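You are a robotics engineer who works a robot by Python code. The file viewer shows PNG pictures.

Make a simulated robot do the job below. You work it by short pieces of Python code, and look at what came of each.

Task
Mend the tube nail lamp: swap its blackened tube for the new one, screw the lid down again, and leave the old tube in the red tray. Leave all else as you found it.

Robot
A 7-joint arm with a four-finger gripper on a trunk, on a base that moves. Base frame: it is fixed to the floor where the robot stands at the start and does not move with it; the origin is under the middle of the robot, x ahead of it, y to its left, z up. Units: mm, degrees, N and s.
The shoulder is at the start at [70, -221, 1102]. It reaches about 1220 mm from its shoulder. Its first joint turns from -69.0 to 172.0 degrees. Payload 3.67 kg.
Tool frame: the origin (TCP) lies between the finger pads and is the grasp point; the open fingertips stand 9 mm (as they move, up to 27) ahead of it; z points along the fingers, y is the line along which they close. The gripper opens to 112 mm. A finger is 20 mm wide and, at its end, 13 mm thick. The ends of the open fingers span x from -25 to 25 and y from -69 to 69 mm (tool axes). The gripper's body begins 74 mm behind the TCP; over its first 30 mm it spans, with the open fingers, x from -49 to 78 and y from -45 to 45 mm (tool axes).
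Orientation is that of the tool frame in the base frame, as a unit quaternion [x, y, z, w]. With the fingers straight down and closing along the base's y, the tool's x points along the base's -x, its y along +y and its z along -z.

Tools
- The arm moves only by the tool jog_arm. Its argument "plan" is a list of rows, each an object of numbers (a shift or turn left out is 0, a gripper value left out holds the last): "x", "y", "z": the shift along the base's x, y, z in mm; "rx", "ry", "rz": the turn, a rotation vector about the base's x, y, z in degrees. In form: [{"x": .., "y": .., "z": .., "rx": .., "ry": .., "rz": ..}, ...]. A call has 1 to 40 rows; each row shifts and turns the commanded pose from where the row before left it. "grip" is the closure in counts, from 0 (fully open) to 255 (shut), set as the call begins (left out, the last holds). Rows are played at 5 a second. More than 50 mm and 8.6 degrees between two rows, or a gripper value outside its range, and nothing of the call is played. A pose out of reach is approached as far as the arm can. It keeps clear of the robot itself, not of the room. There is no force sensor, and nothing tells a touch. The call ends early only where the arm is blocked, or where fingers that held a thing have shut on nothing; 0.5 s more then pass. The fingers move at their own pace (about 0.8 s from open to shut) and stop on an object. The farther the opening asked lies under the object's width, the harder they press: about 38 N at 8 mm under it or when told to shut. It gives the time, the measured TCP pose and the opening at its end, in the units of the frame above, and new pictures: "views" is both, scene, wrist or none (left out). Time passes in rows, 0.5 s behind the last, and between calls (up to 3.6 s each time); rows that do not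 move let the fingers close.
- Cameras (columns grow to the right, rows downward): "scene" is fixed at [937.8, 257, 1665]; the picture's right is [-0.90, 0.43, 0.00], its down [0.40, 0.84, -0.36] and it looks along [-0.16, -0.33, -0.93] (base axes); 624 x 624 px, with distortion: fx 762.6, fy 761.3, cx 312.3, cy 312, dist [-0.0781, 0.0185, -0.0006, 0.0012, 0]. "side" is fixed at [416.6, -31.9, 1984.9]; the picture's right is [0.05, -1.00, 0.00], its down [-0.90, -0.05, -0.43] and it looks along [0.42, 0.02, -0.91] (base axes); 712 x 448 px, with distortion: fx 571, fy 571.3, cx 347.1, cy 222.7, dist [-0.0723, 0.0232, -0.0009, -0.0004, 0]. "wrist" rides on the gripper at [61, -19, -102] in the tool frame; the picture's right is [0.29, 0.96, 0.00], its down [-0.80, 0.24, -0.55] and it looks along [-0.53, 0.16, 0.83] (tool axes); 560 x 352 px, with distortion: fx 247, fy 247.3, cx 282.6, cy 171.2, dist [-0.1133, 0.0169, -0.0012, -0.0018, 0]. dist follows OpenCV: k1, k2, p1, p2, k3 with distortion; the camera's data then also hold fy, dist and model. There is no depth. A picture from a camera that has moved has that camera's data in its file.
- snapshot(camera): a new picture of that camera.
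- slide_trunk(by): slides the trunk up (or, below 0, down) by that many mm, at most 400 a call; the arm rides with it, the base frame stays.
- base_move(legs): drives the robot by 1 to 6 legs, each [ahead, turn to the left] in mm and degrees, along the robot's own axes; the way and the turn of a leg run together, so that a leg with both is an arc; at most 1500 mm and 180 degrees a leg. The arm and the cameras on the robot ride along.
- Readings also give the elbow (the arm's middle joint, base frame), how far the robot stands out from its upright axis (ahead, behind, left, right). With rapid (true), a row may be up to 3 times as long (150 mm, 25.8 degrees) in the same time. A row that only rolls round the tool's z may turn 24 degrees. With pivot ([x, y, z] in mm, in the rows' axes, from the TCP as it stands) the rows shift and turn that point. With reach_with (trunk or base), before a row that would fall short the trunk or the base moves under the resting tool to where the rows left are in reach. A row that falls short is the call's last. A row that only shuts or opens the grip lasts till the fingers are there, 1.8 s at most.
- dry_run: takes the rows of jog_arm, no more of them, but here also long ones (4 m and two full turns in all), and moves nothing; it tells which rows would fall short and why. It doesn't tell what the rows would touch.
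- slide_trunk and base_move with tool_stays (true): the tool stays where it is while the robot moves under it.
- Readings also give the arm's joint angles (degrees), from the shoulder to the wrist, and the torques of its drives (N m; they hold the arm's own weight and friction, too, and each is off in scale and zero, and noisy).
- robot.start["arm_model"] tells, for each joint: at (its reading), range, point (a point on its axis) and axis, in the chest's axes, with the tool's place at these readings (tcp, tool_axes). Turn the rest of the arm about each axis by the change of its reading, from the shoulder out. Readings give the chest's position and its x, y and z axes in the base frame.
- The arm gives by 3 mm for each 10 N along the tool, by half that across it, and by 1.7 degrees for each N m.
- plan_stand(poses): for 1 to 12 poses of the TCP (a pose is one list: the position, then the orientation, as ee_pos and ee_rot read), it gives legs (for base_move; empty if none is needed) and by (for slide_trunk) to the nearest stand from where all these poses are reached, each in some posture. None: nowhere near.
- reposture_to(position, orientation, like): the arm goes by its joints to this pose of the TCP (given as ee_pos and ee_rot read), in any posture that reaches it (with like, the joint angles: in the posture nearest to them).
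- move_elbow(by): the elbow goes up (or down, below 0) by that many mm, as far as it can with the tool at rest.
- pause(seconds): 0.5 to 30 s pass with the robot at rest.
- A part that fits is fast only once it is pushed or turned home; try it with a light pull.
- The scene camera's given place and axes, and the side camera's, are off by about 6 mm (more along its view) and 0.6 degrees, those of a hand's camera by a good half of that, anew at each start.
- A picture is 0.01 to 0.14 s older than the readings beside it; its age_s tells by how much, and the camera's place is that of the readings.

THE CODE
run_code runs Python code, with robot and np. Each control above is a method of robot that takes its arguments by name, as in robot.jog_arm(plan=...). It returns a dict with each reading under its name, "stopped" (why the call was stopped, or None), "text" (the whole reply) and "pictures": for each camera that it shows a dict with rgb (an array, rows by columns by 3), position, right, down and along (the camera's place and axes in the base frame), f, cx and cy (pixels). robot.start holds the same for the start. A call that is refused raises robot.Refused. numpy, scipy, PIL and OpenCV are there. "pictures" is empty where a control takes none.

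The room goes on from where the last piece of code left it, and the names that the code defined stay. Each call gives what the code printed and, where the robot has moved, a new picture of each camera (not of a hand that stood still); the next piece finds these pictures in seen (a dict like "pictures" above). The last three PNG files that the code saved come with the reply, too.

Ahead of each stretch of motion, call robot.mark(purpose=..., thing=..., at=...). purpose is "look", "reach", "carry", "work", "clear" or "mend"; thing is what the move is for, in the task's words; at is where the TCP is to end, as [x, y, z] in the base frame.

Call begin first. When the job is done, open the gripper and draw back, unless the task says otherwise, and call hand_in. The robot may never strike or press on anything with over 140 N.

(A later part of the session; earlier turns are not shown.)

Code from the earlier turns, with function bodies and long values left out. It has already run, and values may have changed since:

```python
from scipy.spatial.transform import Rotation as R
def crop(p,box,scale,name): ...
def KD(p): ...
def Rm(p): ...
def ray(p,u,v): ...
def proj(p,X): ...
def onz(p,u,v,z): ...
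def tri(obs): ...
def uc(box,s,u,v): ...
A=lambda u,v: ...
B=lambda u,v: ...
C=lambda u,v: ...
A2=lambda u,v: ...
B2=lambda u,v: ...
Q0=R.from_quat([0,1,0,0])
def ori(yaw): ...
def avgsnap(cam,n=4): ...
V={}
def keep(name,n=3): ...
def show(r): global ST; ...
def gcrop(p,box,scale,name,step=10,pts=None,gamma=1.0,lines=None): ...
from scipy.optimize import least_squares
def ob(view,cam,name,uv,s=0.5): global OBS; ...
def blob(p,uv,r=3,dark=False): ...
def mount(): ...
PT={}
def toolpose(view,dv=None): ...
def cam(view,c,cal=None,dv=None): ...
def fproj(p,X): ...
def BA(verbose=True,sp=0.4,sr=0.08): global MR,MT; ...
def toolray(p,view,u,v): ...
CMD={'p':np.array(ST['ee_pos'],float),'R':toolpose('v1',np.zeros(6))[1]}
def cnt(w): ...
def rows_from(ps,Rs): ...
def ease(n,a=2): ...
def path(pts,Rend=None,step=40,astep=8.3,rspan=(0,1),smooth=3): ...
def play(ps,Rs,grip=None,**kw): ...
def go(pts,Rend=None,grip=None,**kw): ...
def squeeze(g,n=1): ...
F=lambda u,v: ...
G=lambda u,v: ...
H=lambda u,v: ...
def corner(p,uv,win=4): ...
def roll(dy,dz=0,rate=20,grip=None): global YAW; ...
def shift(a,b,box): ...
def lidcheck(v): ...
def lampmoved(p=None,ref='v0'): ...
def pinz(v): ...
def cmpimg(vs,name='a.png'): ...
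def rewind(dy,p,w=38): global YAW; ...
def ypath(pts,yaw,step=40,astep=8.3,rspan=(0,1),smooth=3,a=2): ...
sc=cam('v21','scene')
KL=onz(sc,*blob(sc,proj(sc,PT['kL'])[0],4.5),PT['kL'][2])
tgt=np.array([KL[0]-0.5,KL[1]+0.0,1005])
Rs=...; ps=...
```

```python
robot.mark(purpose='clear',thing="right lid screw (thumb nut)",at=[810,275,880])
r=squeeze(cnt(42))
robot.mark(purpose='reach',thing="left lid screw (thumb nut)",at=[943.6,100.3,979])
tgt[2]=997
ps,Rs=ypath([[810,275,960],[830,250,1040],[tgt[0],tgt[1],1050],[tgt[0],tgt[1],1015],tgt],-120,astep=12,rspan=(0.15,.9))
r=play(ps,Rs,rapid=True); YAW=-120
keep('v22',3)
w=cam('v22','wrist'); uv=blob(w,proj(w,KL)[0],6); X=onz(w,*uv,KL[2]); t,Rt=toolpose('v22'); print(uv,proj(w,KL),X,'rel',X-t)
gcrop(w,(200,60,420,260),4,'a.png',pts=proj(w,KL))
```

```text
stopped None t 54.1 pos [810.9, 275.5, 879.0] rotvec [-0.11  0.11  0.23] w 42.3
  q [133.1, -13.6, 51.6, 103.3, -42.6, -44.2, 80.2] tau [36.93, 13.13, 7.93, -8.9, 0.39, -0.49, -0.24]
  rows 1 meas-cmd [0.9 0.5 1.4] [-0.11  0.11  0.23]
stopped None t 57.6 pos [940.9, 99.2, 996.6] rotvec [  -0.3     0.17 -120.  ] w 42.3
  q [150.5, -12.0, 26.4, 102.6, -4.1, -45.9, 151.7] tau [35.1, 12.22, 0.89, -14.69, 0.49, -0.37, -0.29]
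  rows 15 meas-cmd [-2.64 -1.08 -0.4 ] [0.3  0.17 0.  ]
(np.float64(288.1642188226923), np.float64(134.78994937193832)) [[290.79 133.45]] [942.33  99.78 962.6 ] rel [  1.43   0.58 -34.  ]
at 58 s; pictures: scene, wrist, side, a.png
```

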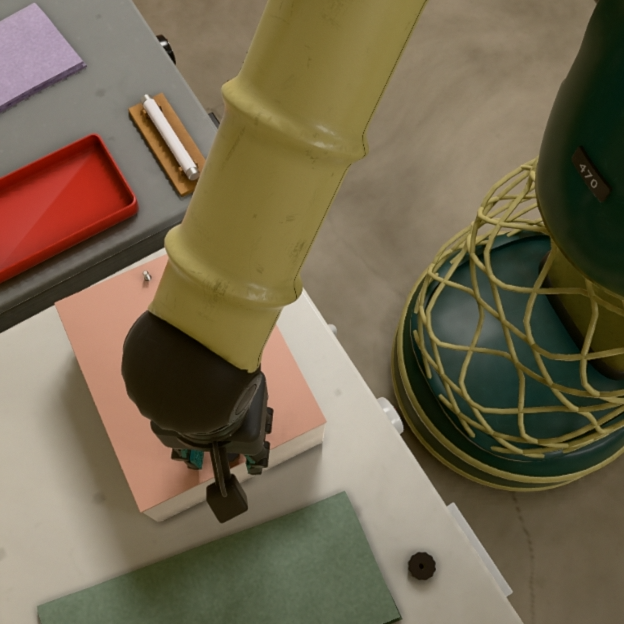

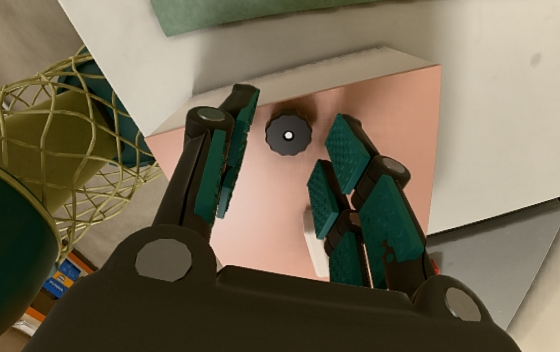

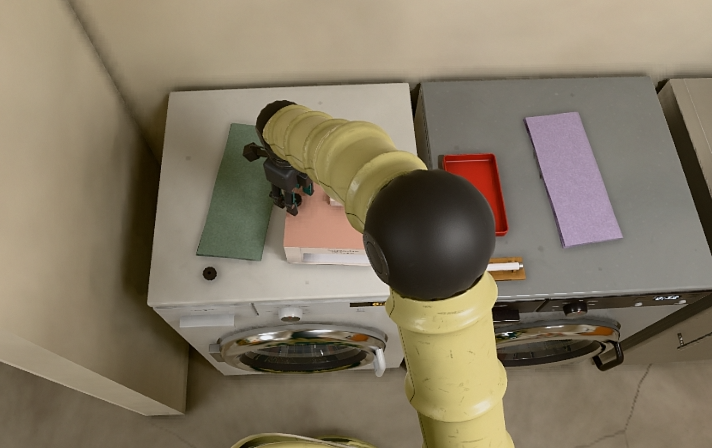

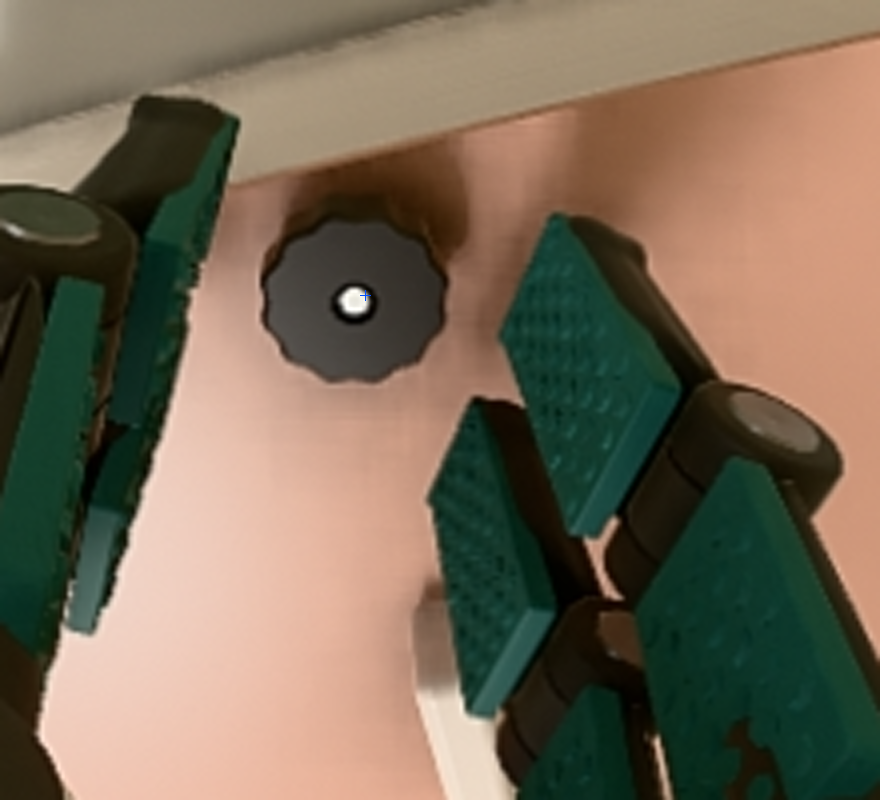

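```python
KLc=np.array([CMD['p'][0]+1.3,CMD['p'][1]+0.1,978.8])
ps,Rs=ypath([KLc],-105,step=8,astep=6)
print(robot.dry_run(plan=rows_from(ps,Rs)+[dict(rz=20)]*19)['text'])
r=play(ps,Rs); YAW=-105
keep('v23',2); w=cam('v23','wrist'); uv=blob(w,(286,149),6.5); o,d=toolray(w,'v23',*uv); print(uv,o+d*(17.3-o[2])/d[2])
cmpimg(['v3','v23'])
```

```text
would fall short: row 23 (row 23: joint 7 at its end (1 is at the shoulder); short by 0.0 mm and 19.0 degrees; another posture of the arm reaches the last pose; with reach_with the robot looks for a place from which the rows are in reach)
stopped None t 58.8 pos [946.3, 100.7, 980.4] rotvec [  -0.18    0.14 -104.86] w 42.3
  q [147.4, -9.6, 28.7, 102.3, -10.7, -45.3, 142.0] tau [36.8, 8.27, 2.43, -12.63, 0.19, -0.51, -0.24]
  rows 4 meas-cmd [1.46 0.32 1.6 ] [0.18 0.14 0.14]
(np.float64(282.7893839942418), np.float64(149.14394361900403)) [-0.35 -1.82 17.3 ]
at 59 s; pictures: scene, wrist, side, a.png
```

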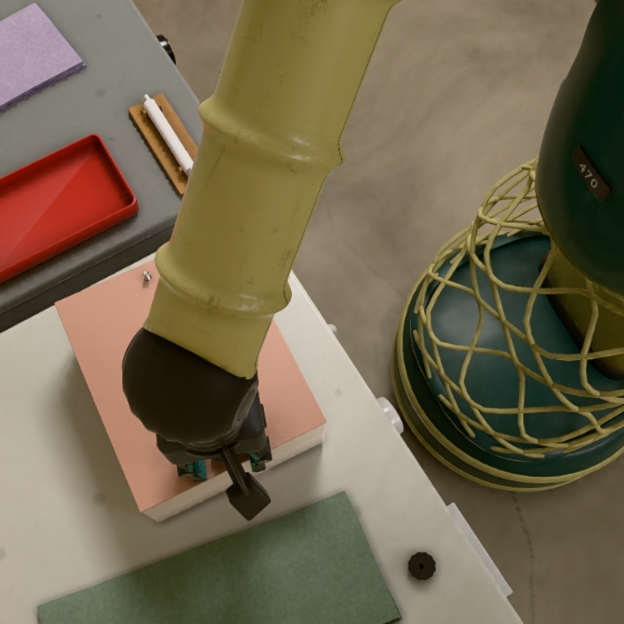

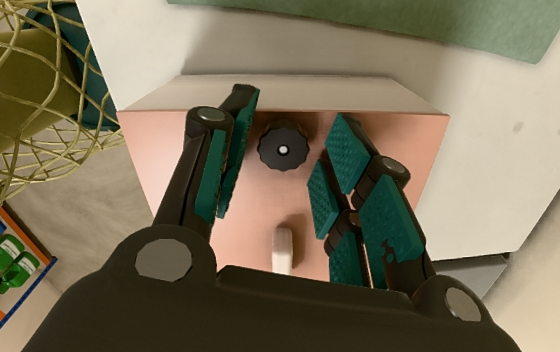

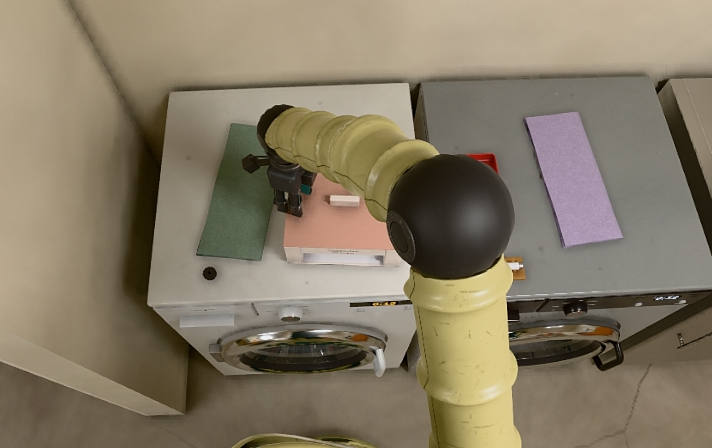

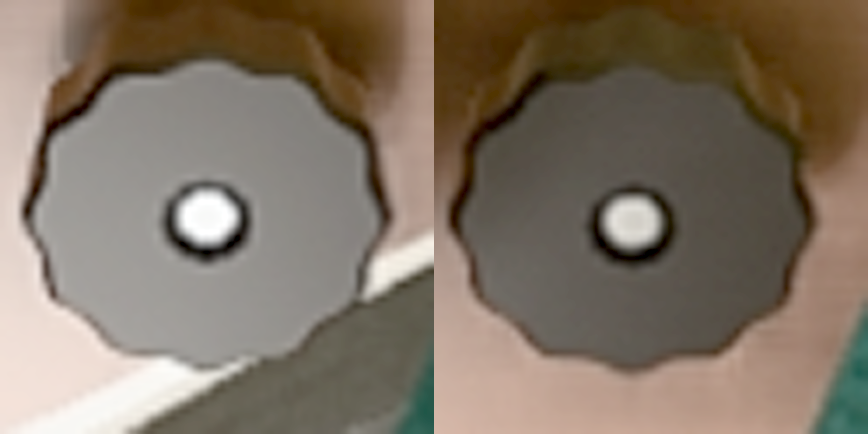

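```python
KLc=np.array([943.6,100.4,978.8])
r=play([KLc]*2,[ori(-105)]*2,grip=cnt(17)); keep('v24',2); pinz('v24')
robot.mark(purpose='work',thing="left lid screw (thumb nut)",at=[943.6,100.4,984])
def moved(v):
    u,vv=proj(cam('v0','scene'),PT['BR'])[0].round().astype(int); s=shift(V['v0']['scene'],V[v]['scene'],(u-14,vv-14,u+14,vv+14)); return s is None or np.abs(s[0]).max()>4
ok=22<r['gripper_width']<30
if ok:
    r=roll(350,1.0); keep('v25',2); pinz('v25'); lidcheck('v25'); ok=not moved('v25')
for k in (1,2):
    if not ok: break
    r=rewind(-360,KLc+[0,0,k]); r=squeeze(cnt(17)); keep(f'v26_{k}a',2); pinz(f'v26_{k}a')
    ok=22<r['gripper_width']<30
    if ok: r=roll(360,1.0); keep(f'v26_{k}',2); pinz(f'v26_{k}'); lidcheck(f'v26_{k}'); ok=not moved(f'v26_{k}')
    if V[f'v26_{k}']['wrist']['rgb'][144:150,284:288].mean()<20: ok=False
cmpimg([v for v in ('v24','v25','v26_1','v26_2') if v in V])
```

```text
stopped None t 59.3 pos [944.5, 100.4, 980.8] rotvec [  -0.16   -0.02 -104.86] w 25.8
  q [147.5, -9.6, 28.7, 102.4, -10.7, -45.2, 142.0] tau [36.14, 8.81, 1.7, -15.16, 0.17, 0.01, -0.31]
  rows 2 meas-cmd [0.9 0.  2. ] [0.02 0.16 0.14]
v24 pin [285.49 149.2 ] [ 0.   -0.41 17.37]
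stopped None t 63.7 pos [944.3, 100.2, 981.5] rotvec [  -0.1     0.06 -114.81] w 25.1
  q [109.2, 20.1, 78.8, 102.6, -73.3, -81.8, -165.3] tau [46.81, -3.67, 18.53, -4.35, 0.91, -0.29, -0.27]
  rows 20 meas-cmd [ 0.7 -0.2  1.7] [0.1  0.06 0.19]
v25 pin [285.61 147.98] [ 0.   -0.33 18.8 ]
FR (array([ 0.96, -0.76], dtype=float32), 0.963); FL (array([-0.2, -0.2], dtype=float32), 0.991); BR (array([ 0.28, -1.53], dtype=float32), 0.811); BL (array([-0.26, -0.91], dtype=float32), 0.995); 
stopped None t 67.8 pos [944.3, 100.3, 981.9] rotvec [  -0.29    0.18 -114.91] w 38.1
  q [148.5, -11.0, 27.3, 102.5, -7.4, -44.9, 149.4] tau [35.74, 11.24, 2.0, -13.92, 0.39, -0.61, -0.2]
  rows 17 meas-cmd [ 0.7 -0.1  2.1] [0.29 0.18 0.09]
stopped None t 68.3 pos [943.9, 100.5, 981.8] rotvec [  -0.29    0.18 -115.07] w 25.1
  q [148.5, -11.1, 27.3, 102.6, -7.3, -44.8, 149.4] tau [34.2, 10.21, 2.12, -13.4, 0.5, -0.66, -0.19]
  rows 1 meas-cmd [0.3 0.1 2. ] [ 0.29  0.18 -0.07]
v26_1a pin [285.56 147.75] [ 0.   -0.35 19.04]
stopped None t 72.7 pos [944.2, 100.9, 983.9] rotvec [  -0.03    0.16 -114.65] w 25.1
  q [108.8, 20.1, 79.3, 102.6, -73.5, -82.3, -165.3] tau [48.58, -2.98, 18.24, -4.44, 0.8, -0.44, -0.2]
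  rows 20 meas-cmd [0.6 0.5 3.1] [ 0.16 -0.04  0.35]
v26_1 pin [285.64 146.61] [-0.  -0.3 20.4]
FR (array([ 1.01, -0.32], dtype=float32), 0.965); FL (array([-0.28,  0.24], dtype=float32), 0.992); BR (array([ 0.6 , -1.57], dtype=float32), 0.835); BL (array([-0.53, -0.32], dtype=float32), 0.978); 
stopped None t 76.8 pos [943.7, 101.1, 983.4] rotvec [  -0.04    0.16 -115.16] w 38.1
  q [148.1, -10.1, 28.3, 102.4, -9.3, -45.4, 151.2] tau [35.54, 10.44, 1.26, -13.81, 0.4, -0.58, -0.35]
  rows 17 meas-cmd [0.1 0.7 2.6] [ 0.16 -0.04 -0.16]
stopped None t 77.3 pos [944.2, 100.8, 983.4] rotvec [  -0.25    0.03 -114.91] w 25.3
  q [148.1, -10.0, 28.3, 102.4, -9.5, -45.4, 150.9] tau [33.58, 10.16, 2.77, -13.94, 0.59, -0.74, -0.3]
  rows 1 meas-cmd [0.6 0.4 2.6] [0.13 0.22 0.09]
v26_2a pin [285.53 145.98] [ 0.   -0.35 21.1 ]
stopped None t 81.7 pos [944.4, 101.6, 984.7] rotvec [  -0.29    0.19 -114.5 ] w 25.3
  q [108.4, 20.1, 79.9, 102.4, -73.6, -82.9, -165.4] tau [47.09, -2.48, 18.58, -4.09, 0.2, -0.77, -0.24]
  rows 20 meas-cmd [0.8 1.2 2.9] [0.29 0.18 0.5 ]
v26_2 pin [285.75 145.21] [ 0.   -0.22 22.08]
FR (array([ 0.79, -0.02], dtype=float32), 0.974); FL (array([-0.31,  0.79], dtype=float32), 0.987); BR (array([ 0.28, -1.09], dtype=float32), 0.83); BL (array([-0.65, -0.12], dtype=float32), 0.995);
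at 82 s; pictures: scene, wrist, side, a.png
```

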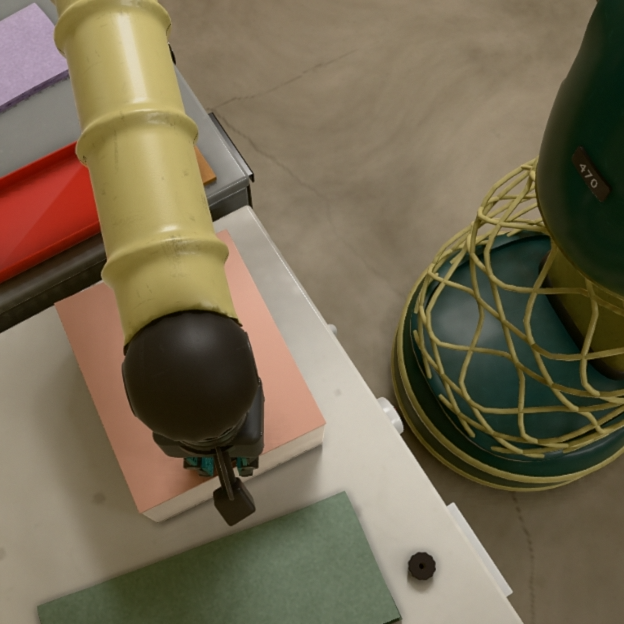

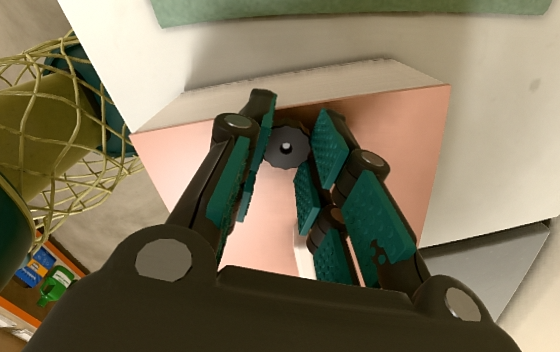

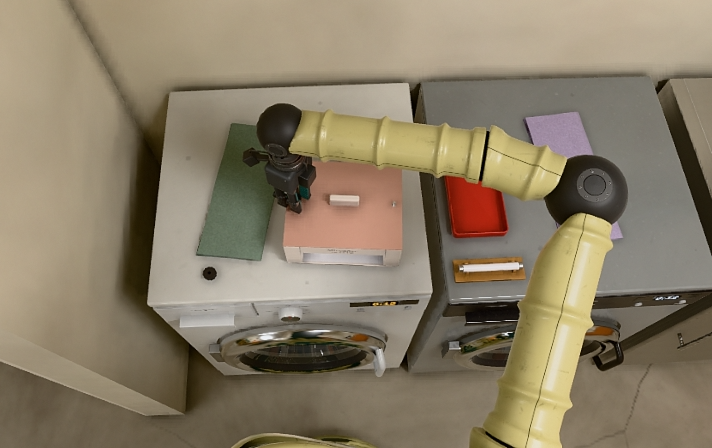

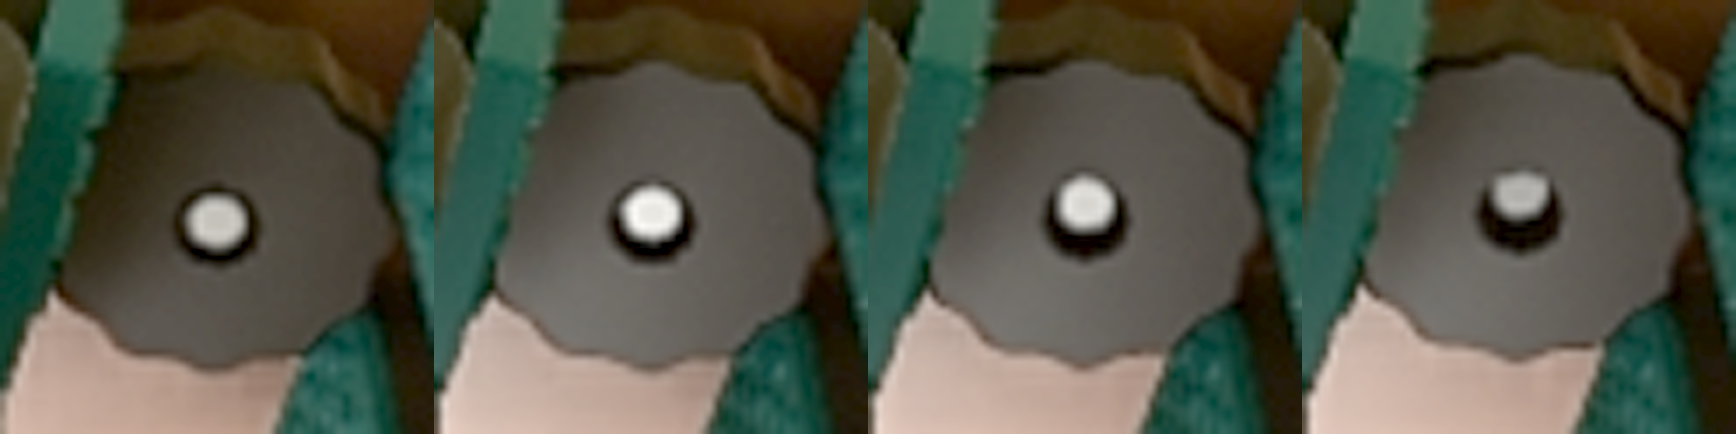

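```python
r=rewind(-360,KLc+[0,-0.2,1.7]); r=squeeze(cnt(17)); keep('v27a',2); pinz('v27a')
def prof(v): print(v,V[v]['wrist']['rgb'][140:158,284:288].mean((1,2)).round().astype(int))
if 22<r['gripper_width']<30:
    r=roll(270,.75+1.5); keep('v27b',2); prof('v27b')
    if r['ee_pos'][2]-CMD['p'][2]<1.9:
        r=roll(90,.25+.3); keep('v27c',2); prof('v27c')
cmpimg([v for v in ('v27a','v27b','v27c') if v in V])
```

```text
stopped None t 86.4 pos [941.4, 101.3, 983.7] rotvec [  -0.16   -0.03 -114.91] w 37.9
  q [147.6, -9.1, 29.4, 102.5, -11.7, -45.7, 153.0] tau [35.73, 9.94, 2.7, -13.51, 0.6, -0.53, -0.21]
  rows 17 meas-cmd [-2.2  1.1  3.2] [0.04 0.16 0.09]
stopped None t 87.0 pos [943.0, 103.0, 985.2] rotvec [  -0.16   -0.03 -114.91] w 25.7
  q [147.6, -9.1, 29.3, 102.5, -11.7, -45.7, 153.0] tau [35.07, 9.44, 3.42, -13.05, 0.75, -1.08, -0.34]
  rows 1 meas-cmd [-0.6  2.8  4.7] [0.04 0.16 0.09]
v27a pin [285.82 145.15] [ 0.   -0.18 22.18]
stopped None t 90.5 pos [943.8, 101.3, 984.7] rotvec [ -0.27   0.17 155.18] w 25.0
  q [115.3, 18.5, 71.9, 102.7, -68.3, -76.1, -77.2] tau [48.34, 0.53, 17.84, -7.42, 0.16, -1.14, -0.26]
  rows 16 meas-cmd [0.2  1.1  1.95] [ 0.17 -0.27  0.18]
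v27b [16 16 16 15 14 14 15 12  5  2  2  3  2  3  7 10 10 10]
at 90 s; pictures: scene, wrist, side, a.png
```

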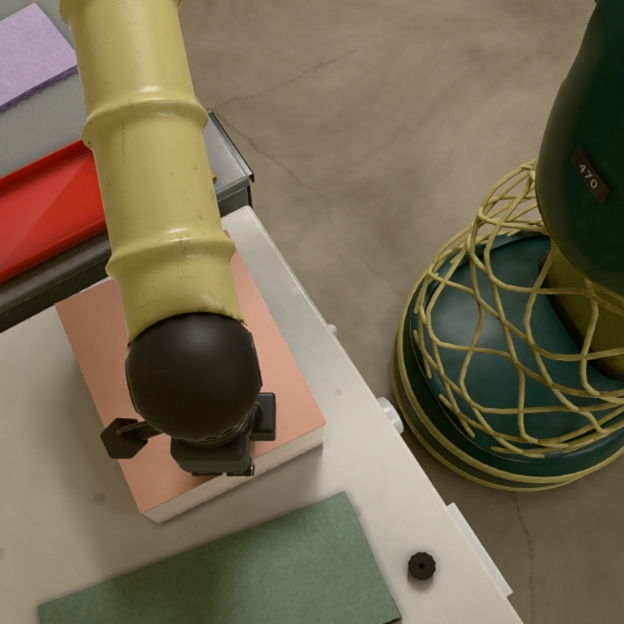

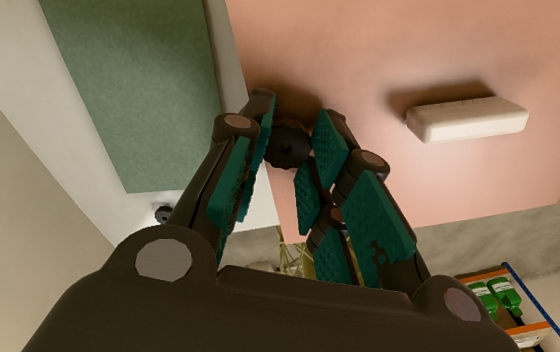

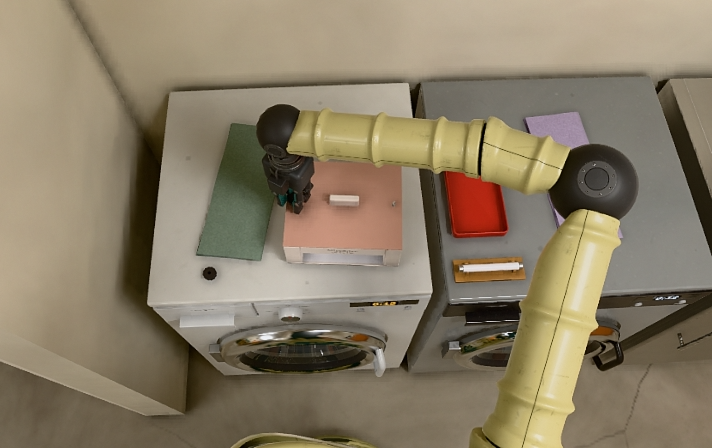

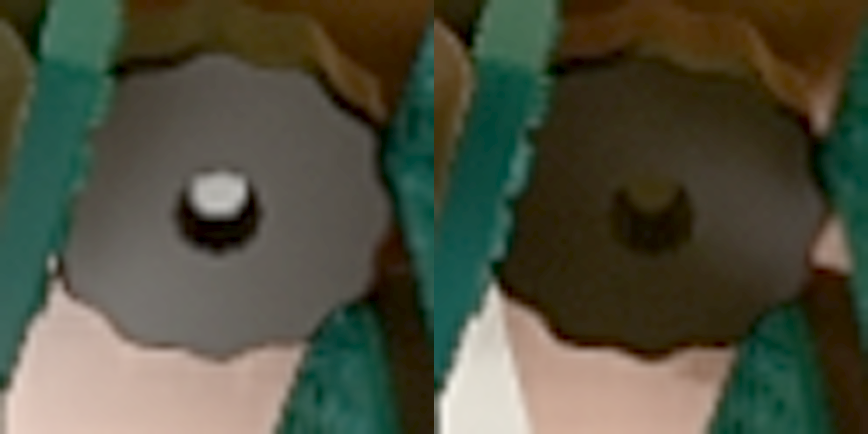

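```python
r=roll(90,.25+.3); keep('v27c',3); prof('v27a'); prof('v27c')
cmpimg([v for v in ('v27a','v27b','v27c') if v in V])
for box in [(435,70,465,100),(115,120,150,150)]: print(box,shift(V['v27a']['wrist'],V['v27c']['wrist'],box))
```

```text
stopped None t 92.2 pos [943.8, 101.3, 985.0] rotvec [  -0.16   -0.03 -114.65] w 25.0
  q [107.8, 20.2, 80.8, 102.5, -74.2, -83.6, -165.0] tau [46.7, -1.99, 18.39, -4.72, 0.76, -1.02, -0.19]
  rows 7 meas-cmd [0.2 1.1 1.7] [0.04 0.16 0.35]
v27a [ 45  42  52 114 140 138 142 146  76  10   1   2   1  10  37  57  55  55]
v27c [42 43 44 37 36 40 35 18  4  2  2  2  1  7 35 61 59 58]
(435, 70, 465, 100) (array([-1.16,  0.26], dtype=float32), 0.988)
(115, 120, 150, 150) (array([0.35, 0.57], dtype=float32), 0.986)
at 92 s; pictures: scene, wrist, side, a.png
```

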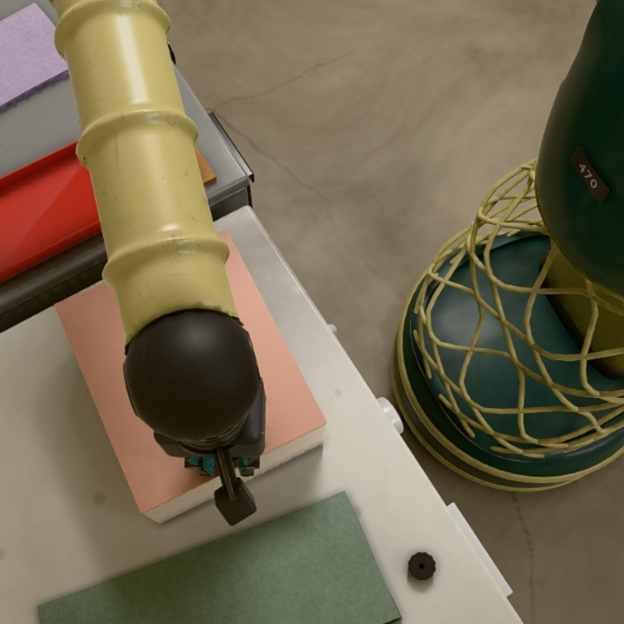

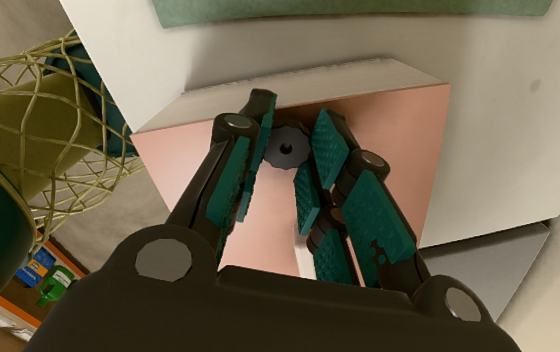

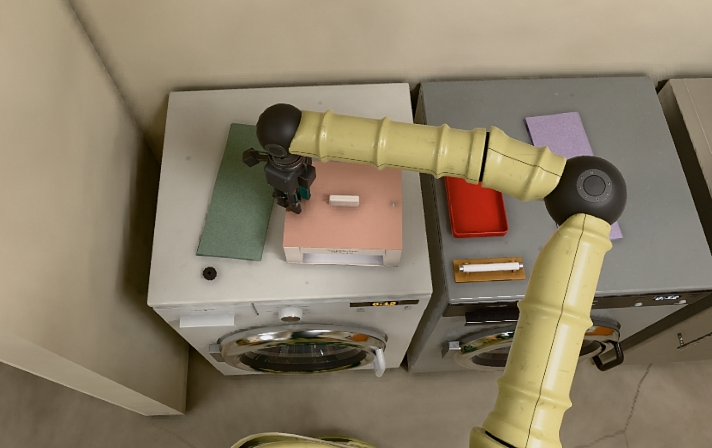

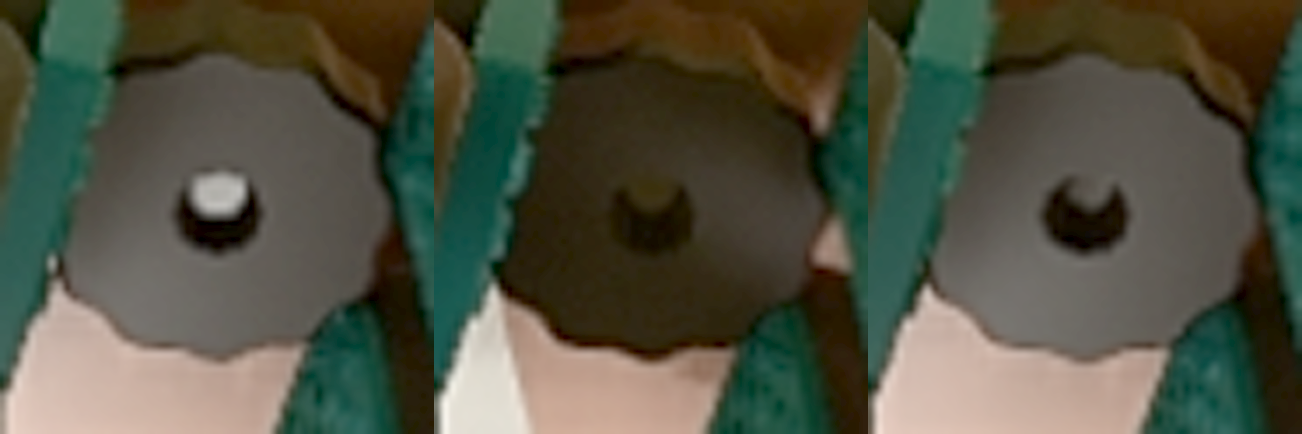

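```python
print(robot.dry_run(plan=[dict(rz=2)]*8)['text'])
r=roll(10,1.0,rate=8); keep('v27d',3); prof('v27d')
cmpimg([v for v in ('v27a','v27c','v27d') if v in V])
for box in [(435,70,465,100),(115,120,150,150)]: print(box,shift(V['v24']['wrist'],V['v27d']['wrist'],box))
```

```text
every row is in reach
stopped None t 93.2 pos [941.7, 102.1, 988.0] rotvec [  -0.27    0.21 -104.63] w 25.0
  q [96.9, 20.7, 93.9, 102.6, -82.1, -94.6, -172.7] tau [46.31, -1.49, 18.28, -1.49, 0.07, -1.15, -0.46]
  rows 2 meas-cmd [-1.9  1.9  3.7] [0.27 0.21 0.37]
v27d [18 19 19 10  3  2  2  2  3  2  2  2  1  4 19 37 36 35]
(435, 70, 465, 100) (array([18.48, 11.02], dtype=float32), 0.91)
(115, 120, 150, 150) (array([ 2.46, -0.57], dtype=float32), 0.859)
at 93 s; pictures: scene, wrist, side, a.png
```

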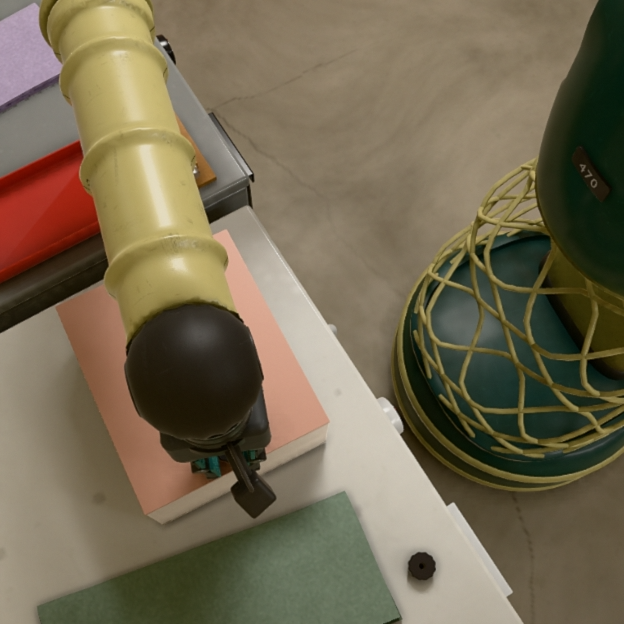

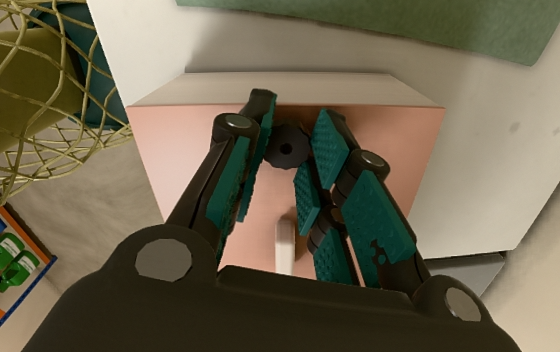

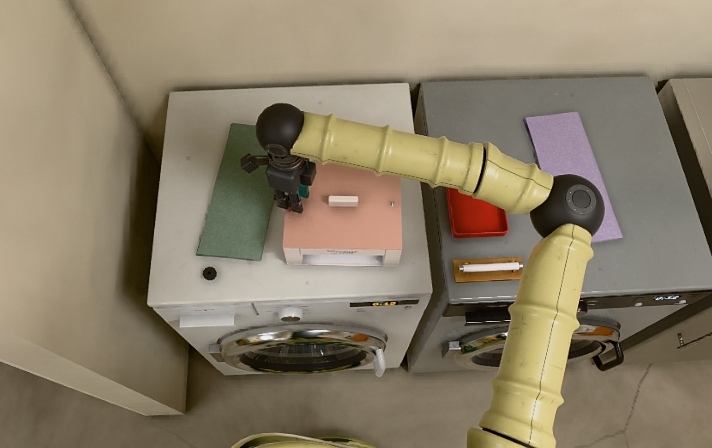

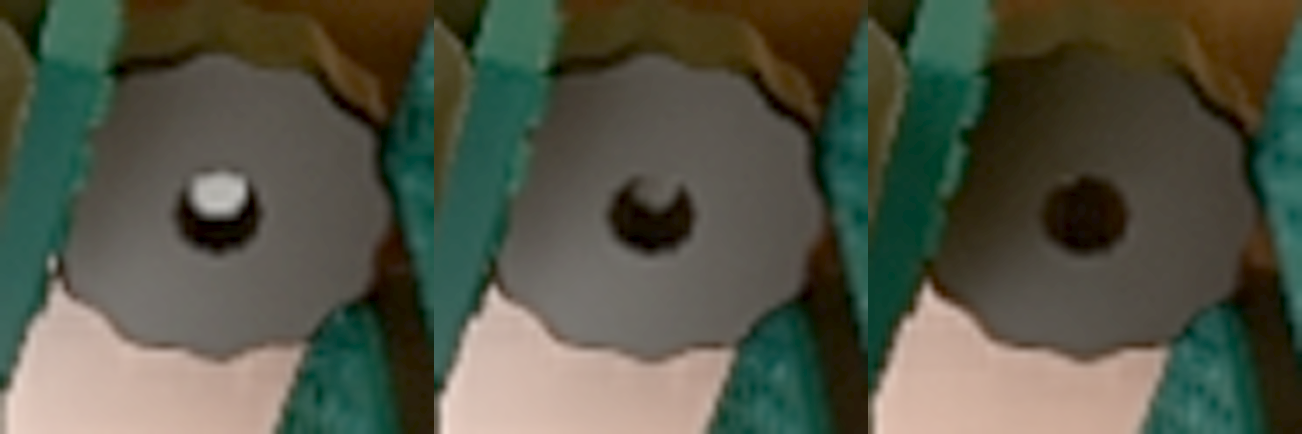

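```python
robot.mark(purpose='carry',thing="left lid screw (thumb nut)",at=[808,205,881])
r=go([CMD['p']+[0,0,24]],step=10); keep('v28',2); lidcheck('v28')
off=[np.array(r['ee_pos'])-CMD['p']]
gcrop(V['v28']['wrist'],(200,60,420,260),4,'a.png',gamma=.7)
if r['gripper_width']>22 and off[0][2]>1.5:
    ps,Rs=ypath([[935,108,1035],[815,200,1035],[808,205,980],[808,205,893]],90,astep=14,rspan=(0,.8))
    r=play(ps,Rs,rapid=True); YAW=90; off.append(np.array(r['ee_pos'])-CMD['p']); keep('v29',3); lidcheck('v29')
print(off)
```

```text
stopped None t 94.3 pos [944.0, 101.0, 1012.7] rotvec [  -0.18    0.14 -104.79] w 25.0
  q [96.0, 20.2, 97.7, 101.6, -82.4, -98.4, -172.5] tau [46.26, -2.98, 18.11, -1.36, 0.52, -0.55, -0.31]
  rows 4 meas-cmd [0.4 0.8 4.4] [0.18 0.14 0.21]
FR (array([1.8 , 0.74], dtype=float32), 0.912); FL (array([ 2.83, -0.21], dtype=float32), 0.998); BR (array([ 0.38, -0.15], dtype=float32), 0.654); BL (array([3.98, 1.61], dtype=float32), 0.998); 
stopped None t 98.2 pos [811.8, 205.8, 897.8] rotvec [-0.   -0.16 90.49] w 25.0
  q [101.3, 9.2, 81.5, 110.8, -81.8, -79.7, 9.7] tau [42.95, -0.81, 17.08, -1.75, 0.37, -0.56, -0.22]
  rows 17 meas-cmd [3.8 0.8 4.8] [ 0.16 -0.    0.49]
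FR None; FL (array([2.54, 0.01], dtype=float32), 0.992); BR (array([2.73, 5.1 ], dtype=float32), 0.952); BL (array([4.06, 1.47], dtype=float32), 0.994); 
[array([0.4, 0.8, 4.4]), array([3.8, 0.8, 4.8])]
at 98 s; pictures: scene, wrist, side, a.png
```

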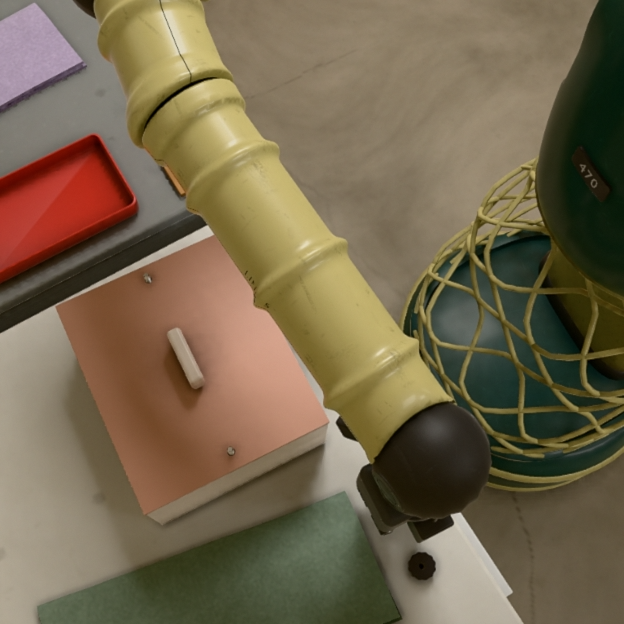

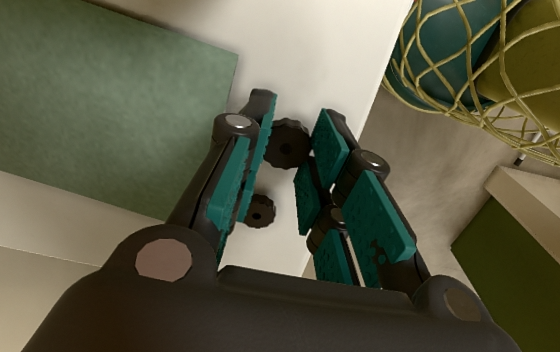

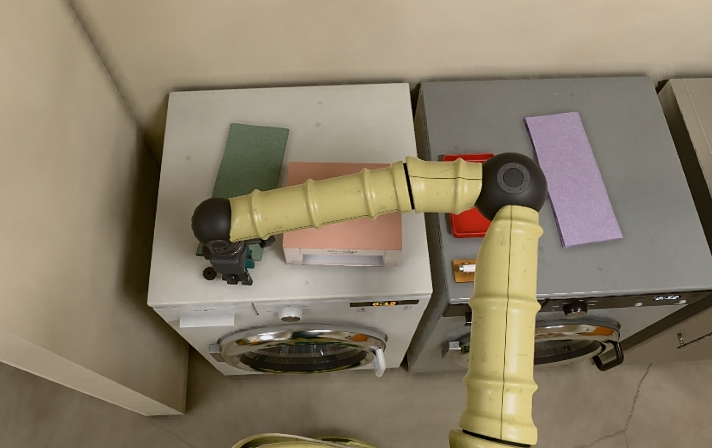

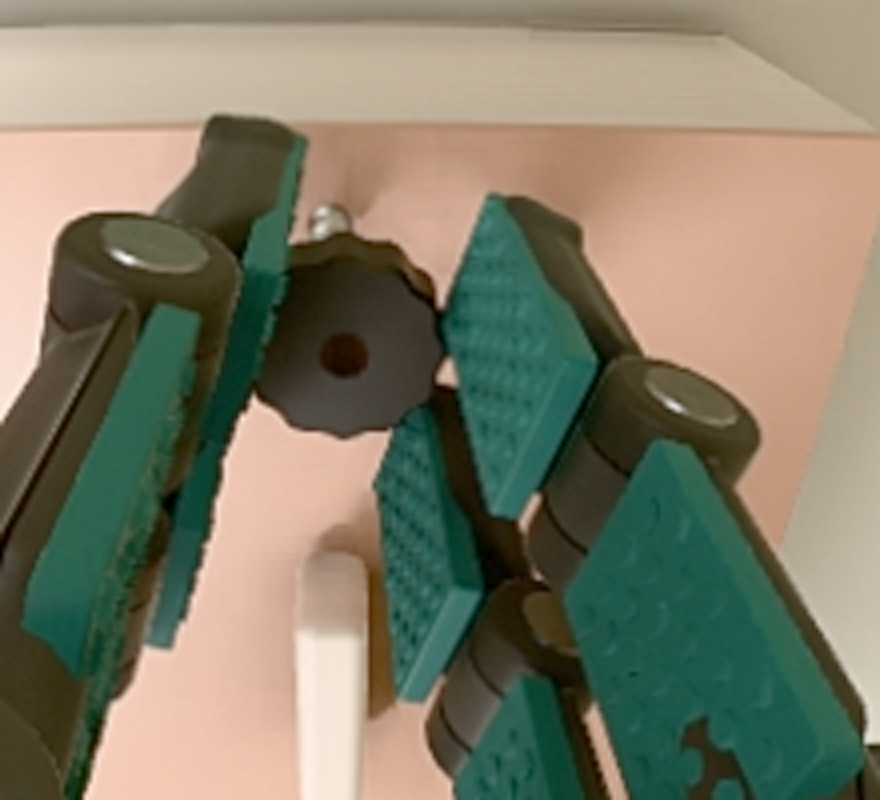

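```python
def reanchor(dp,dr=(0,0,0)):
    CMD['p']=CMD['p']+np.array(dp); CMD['R']=R.from_rotvec(dr,degrees=True)*CMD['R']
reanchor([1.5,.9,4.3],[.1,.05,.3])
r=go([[809,206,880.6]],ori(90),step=7)
NUT2=dict(p=CMD['p'].copy(),yaw=90)
robot.mark(purpose='clear',thing="left lid screw (thumb nut)",at=[809,206,881])
r=squeeze(cnt(40)); keep('v30',4)
from scipy.ndimage import map_coordinates, gaussian_filter1d
def pink(p):
    g=p['rgb'].astype(float); return (g[...,0]-g[...,1])
def edgepts(p,a,b,img,n=30,half=5,sign=0,minc=8):
    out=[]
    for t in np.linspace(.04,.96,n):
        X=a+(b-a)*t
        if (X-p['position'])@p['along']<10: continue
        c=Rm(p)@(X-p['position'])
        if np.hypot(c[0],c[1])/c[2]>1.6: continue
        q=fproj(p,X); q2=fproj(p,X+(b-a)*.01); d=(q2-q)/np.linalg.norm(q2-q); nn=np.array([d[1],-d[0]])
        H_,W_=img.shape
        if not(half+1<q[0]<W_-half-2 and half+1<q[1]<H_-half-2): continue
        s=np.arange(-half,half+.01,.1)
        pr=np.mean([map_coordinates(img,[q[1]+s*nn[1]+k*d[1],q[0]+s*nn[0]+k*d[0]],order=1) for k in(-1.5,-.5,.5,1.5)],0)
        g=gaussian_filter1d(pr,7,order=1,mode='nearest')*10; g=np.abs(g) if sign==0 else g*sign
        i=g.argmax()
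        if g[i]>minc and 3<i<len(s)-4: out.append((t,q+s[i]*nn,nn,g[i]))
    return out
LW,LH=195.0,235.3
def lidcorners(x,W=None,Hh=None):
    W=W or LW; Hh=Hh or LH
    Rl=R.from_rotvec(np.radians([x[4],x[5],0]))*R.from_euler('z',x[3],degrees=True)
    return np.array(x[:3])+Rl.apply([[-W/2,-Hh/2,0],[W/2,-Hh/2,0],[W/2,Hh/2,0],[-W/2,Hh/2,0]])
def fitlid(cams,x0,free=(0,1,3),half=5,size=False,imgf=pink,sign=1,minc=4):
    x=np.r_[np.array(x0,float),LW,LH]; free=list(free)+([6,7] if size else [])
    for it in range(3):
        Cn=lidcorners(x,x[6],x[7]); E=[]
        for p in cams:
            img=imgf(p)
            for i in range(4):
                for t,q,nn,g in edgepts(p,Cn[i],Cn[(i+1)%4],img,40,half if it==0 else 2.5,sign,minc): E.append((p,i,t,q,nn))
        def f(y):
            xx=x.copy(); xx[free]=y; Cn=lidcorners(xx,xx[6],xx[7])
            return np.array([(fproj(p,Cn[i]+(Cn[(i+1)%4]-Cn[i])*t)-q)@nn for p,i,t,q,nn in E])
        s=least_squares(f,x[free],loss='cauchy',f_scale=.3); x[free]=s.x
    print('lid',x,'n',[sum(e[1]==i for e in E) for i in range(4)],'med',np.median(np.abs(s.fun)).round(2)); return x[:6]
ZL=949.2
L0=fitlid([cam('v0','scene')],[946.5,0,ZL,1.35,0,0],size=True)
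fitlid([cam('v0','side')],L0,size=True); fitlid([cam('v1','wrist')],L0,size=True)
L1=fitlid([cam('v30','scene')],[945,2.5,ZL,1.9,0,0])
fitlid([cam('v28','wrist')],L1,free=(0,1,2,3)); print((PT['kR']+PT['kL'])/2,PT['FR'])
cmpimg(['v29','v30'])
```

```text
stopped None t 99.1 pos [807.9, 205.2, 881.5] rotvec [-0.32 -0.16 90.  ] w 25.0
  q [101.0, 8.9, 79.9, 111.2, -83.1, -78.4, 10.9] tau [39.21, -3.19, 14.93, -1.89, 0.08, -0.22, -0.1]
  rows 4 meas-cmd [-1.1 -0.8  0.9] [ 0.16 -0.32  0.  ]
stopped None t 99.9 pos [809.1, 205.9, 879.4] rotvec [-0.16  0.16 90.  ] w 39.9
  q [100.6, 8.8, 80.0, 111.0, -83.1, -78.8, 10.8] tau [43.16, -1.55, 16.93, -2.01, 0.53, -0.12, -0.27]
  rows 1 meas-cmd [ 0.1 -0.1 -1.2] [-0.16 -0.16  0.  ]
lid [946.67   0.17 949.2    1.18   0.     0.   195.71 236.16] n [36, 40, 39, 40] med 0.1
lid [946.15   0.31 949.2    1.18   0.     0.   196.84 235.8 ] n [40, 40, 37, 40] med 0.09
lid [946.57   0.19 949.2    1.28   0.     0.   196.04 236.43] n [40, 40, 40, 37] med 0.09
lid [945.7    2.45 949.2    1.89   0.     0.   195.   235.3 ] n [38, 40, 40, 20] med 0.2
lid [945.34   2.61 949.82   2.04   0.     0.   195.   235.3 ] n [0, 20, 36, 14] med 0.1
[946.47   0.04 962.6 ] [ 851.12 -118.98  948.89]
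at 100 s; pictures: scene, wrist, side, a.png
```

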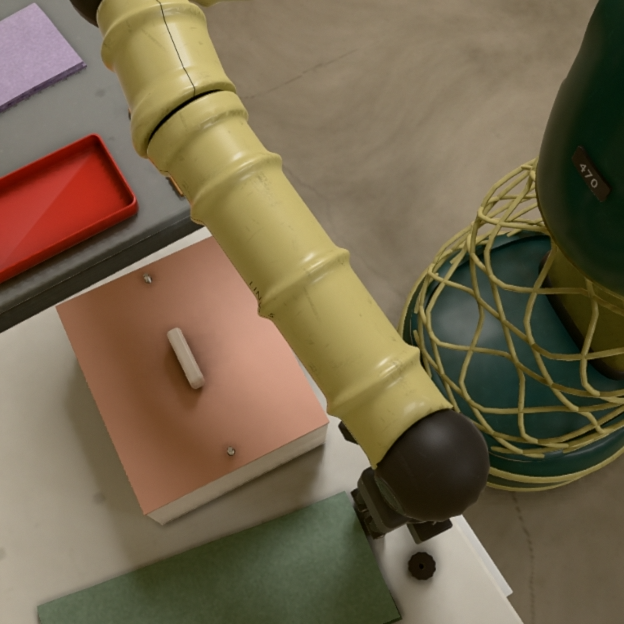

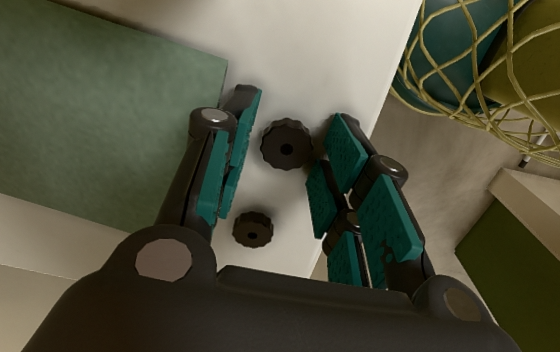

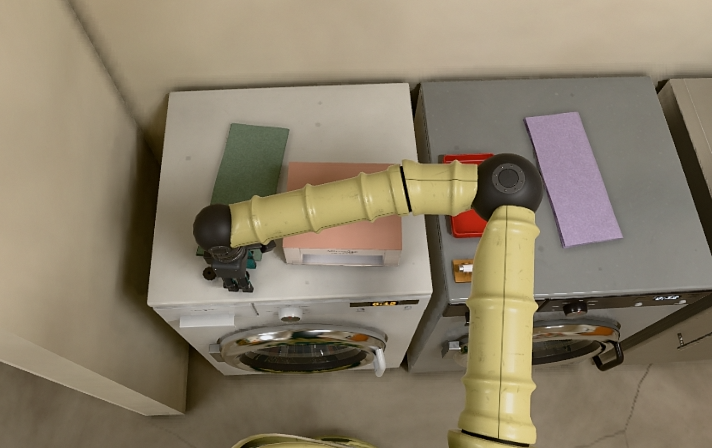

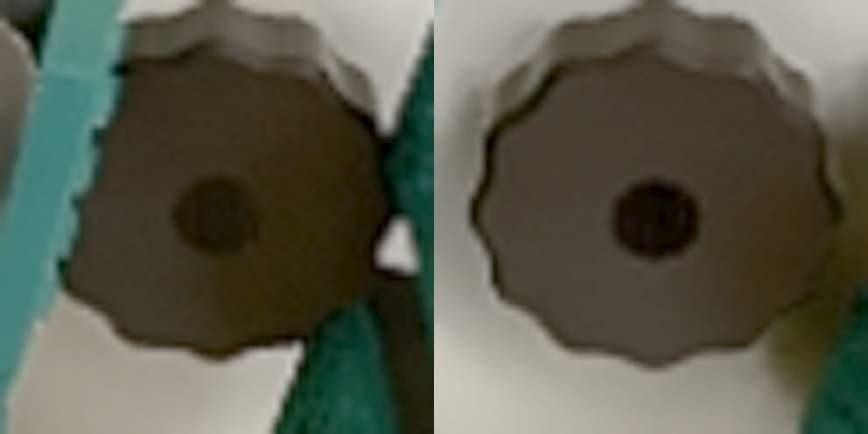

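```python
LW,LH=196.0,236.2
L1=fitlid([cam('v30','scene')],L1)
robot.mark(purpose='reach',thing="lamp lid",at=[945.6,2.5,980])
ps,Rs=ypath([[809,206,970],[820,190,1045],[945.6,2.5,1050],[945.6,2.5,1010],[945.6,2.5,980]],92,step=36,rspan=(.2,.8),a=3)
r=play(ps,Rs); YAW=92; keep('v31',3)
w=cam('v31','wrist'); Lw=fitlid([w],L1,free=(0,1,2,3)); t,Rt=toolpose('v31'); print('lid - tcp',Lw[:3]-t,(Rt*Q0.inv()).as_euler('xyz',degrees=True))
Cn=lidcorners(Lw)
def poly(p,Cn,close=True): 
    n=len(Cn); return [proj(p,np.linspace(Cn[i],Cn[(i+1)%n],20)) for i in range(n if close else n-1)]
gcrop(w,(0,0,560,352),2.5,'a.png',pts=proj(w,Cn))
```

```text
lid [945.3    2.2  949.2    1.81   0.     0.   196.   236.2 ] n [38, 40, 40, 20] med 0.1
stopped None t 103.4 pos [944.7, 1.4, 977.7] rotvec [-0.24  0.09 92.11] w 39.9
  q [103.5, 31.4, 85.1, 109.0, -78.8, -88.4, -14.9] tau [44.04, -4.22, 17.35, -3.1, 0.52, -0.38, -0.21]
  rows 15 meas-cmd [-0.9 -1.1 -2.3] [-0.08 -0.24  0.11]
lid [945.96   3.37 947.59   1.85   0.     0.   196.   236.2 ] n [0, 28, 23, 24] med 0.1
lid - tcp [  1.26   1.97 -30.11] [-0.36  0.19 91.96]
at 103 s; pictures: scene, wrist, side, a.png
```

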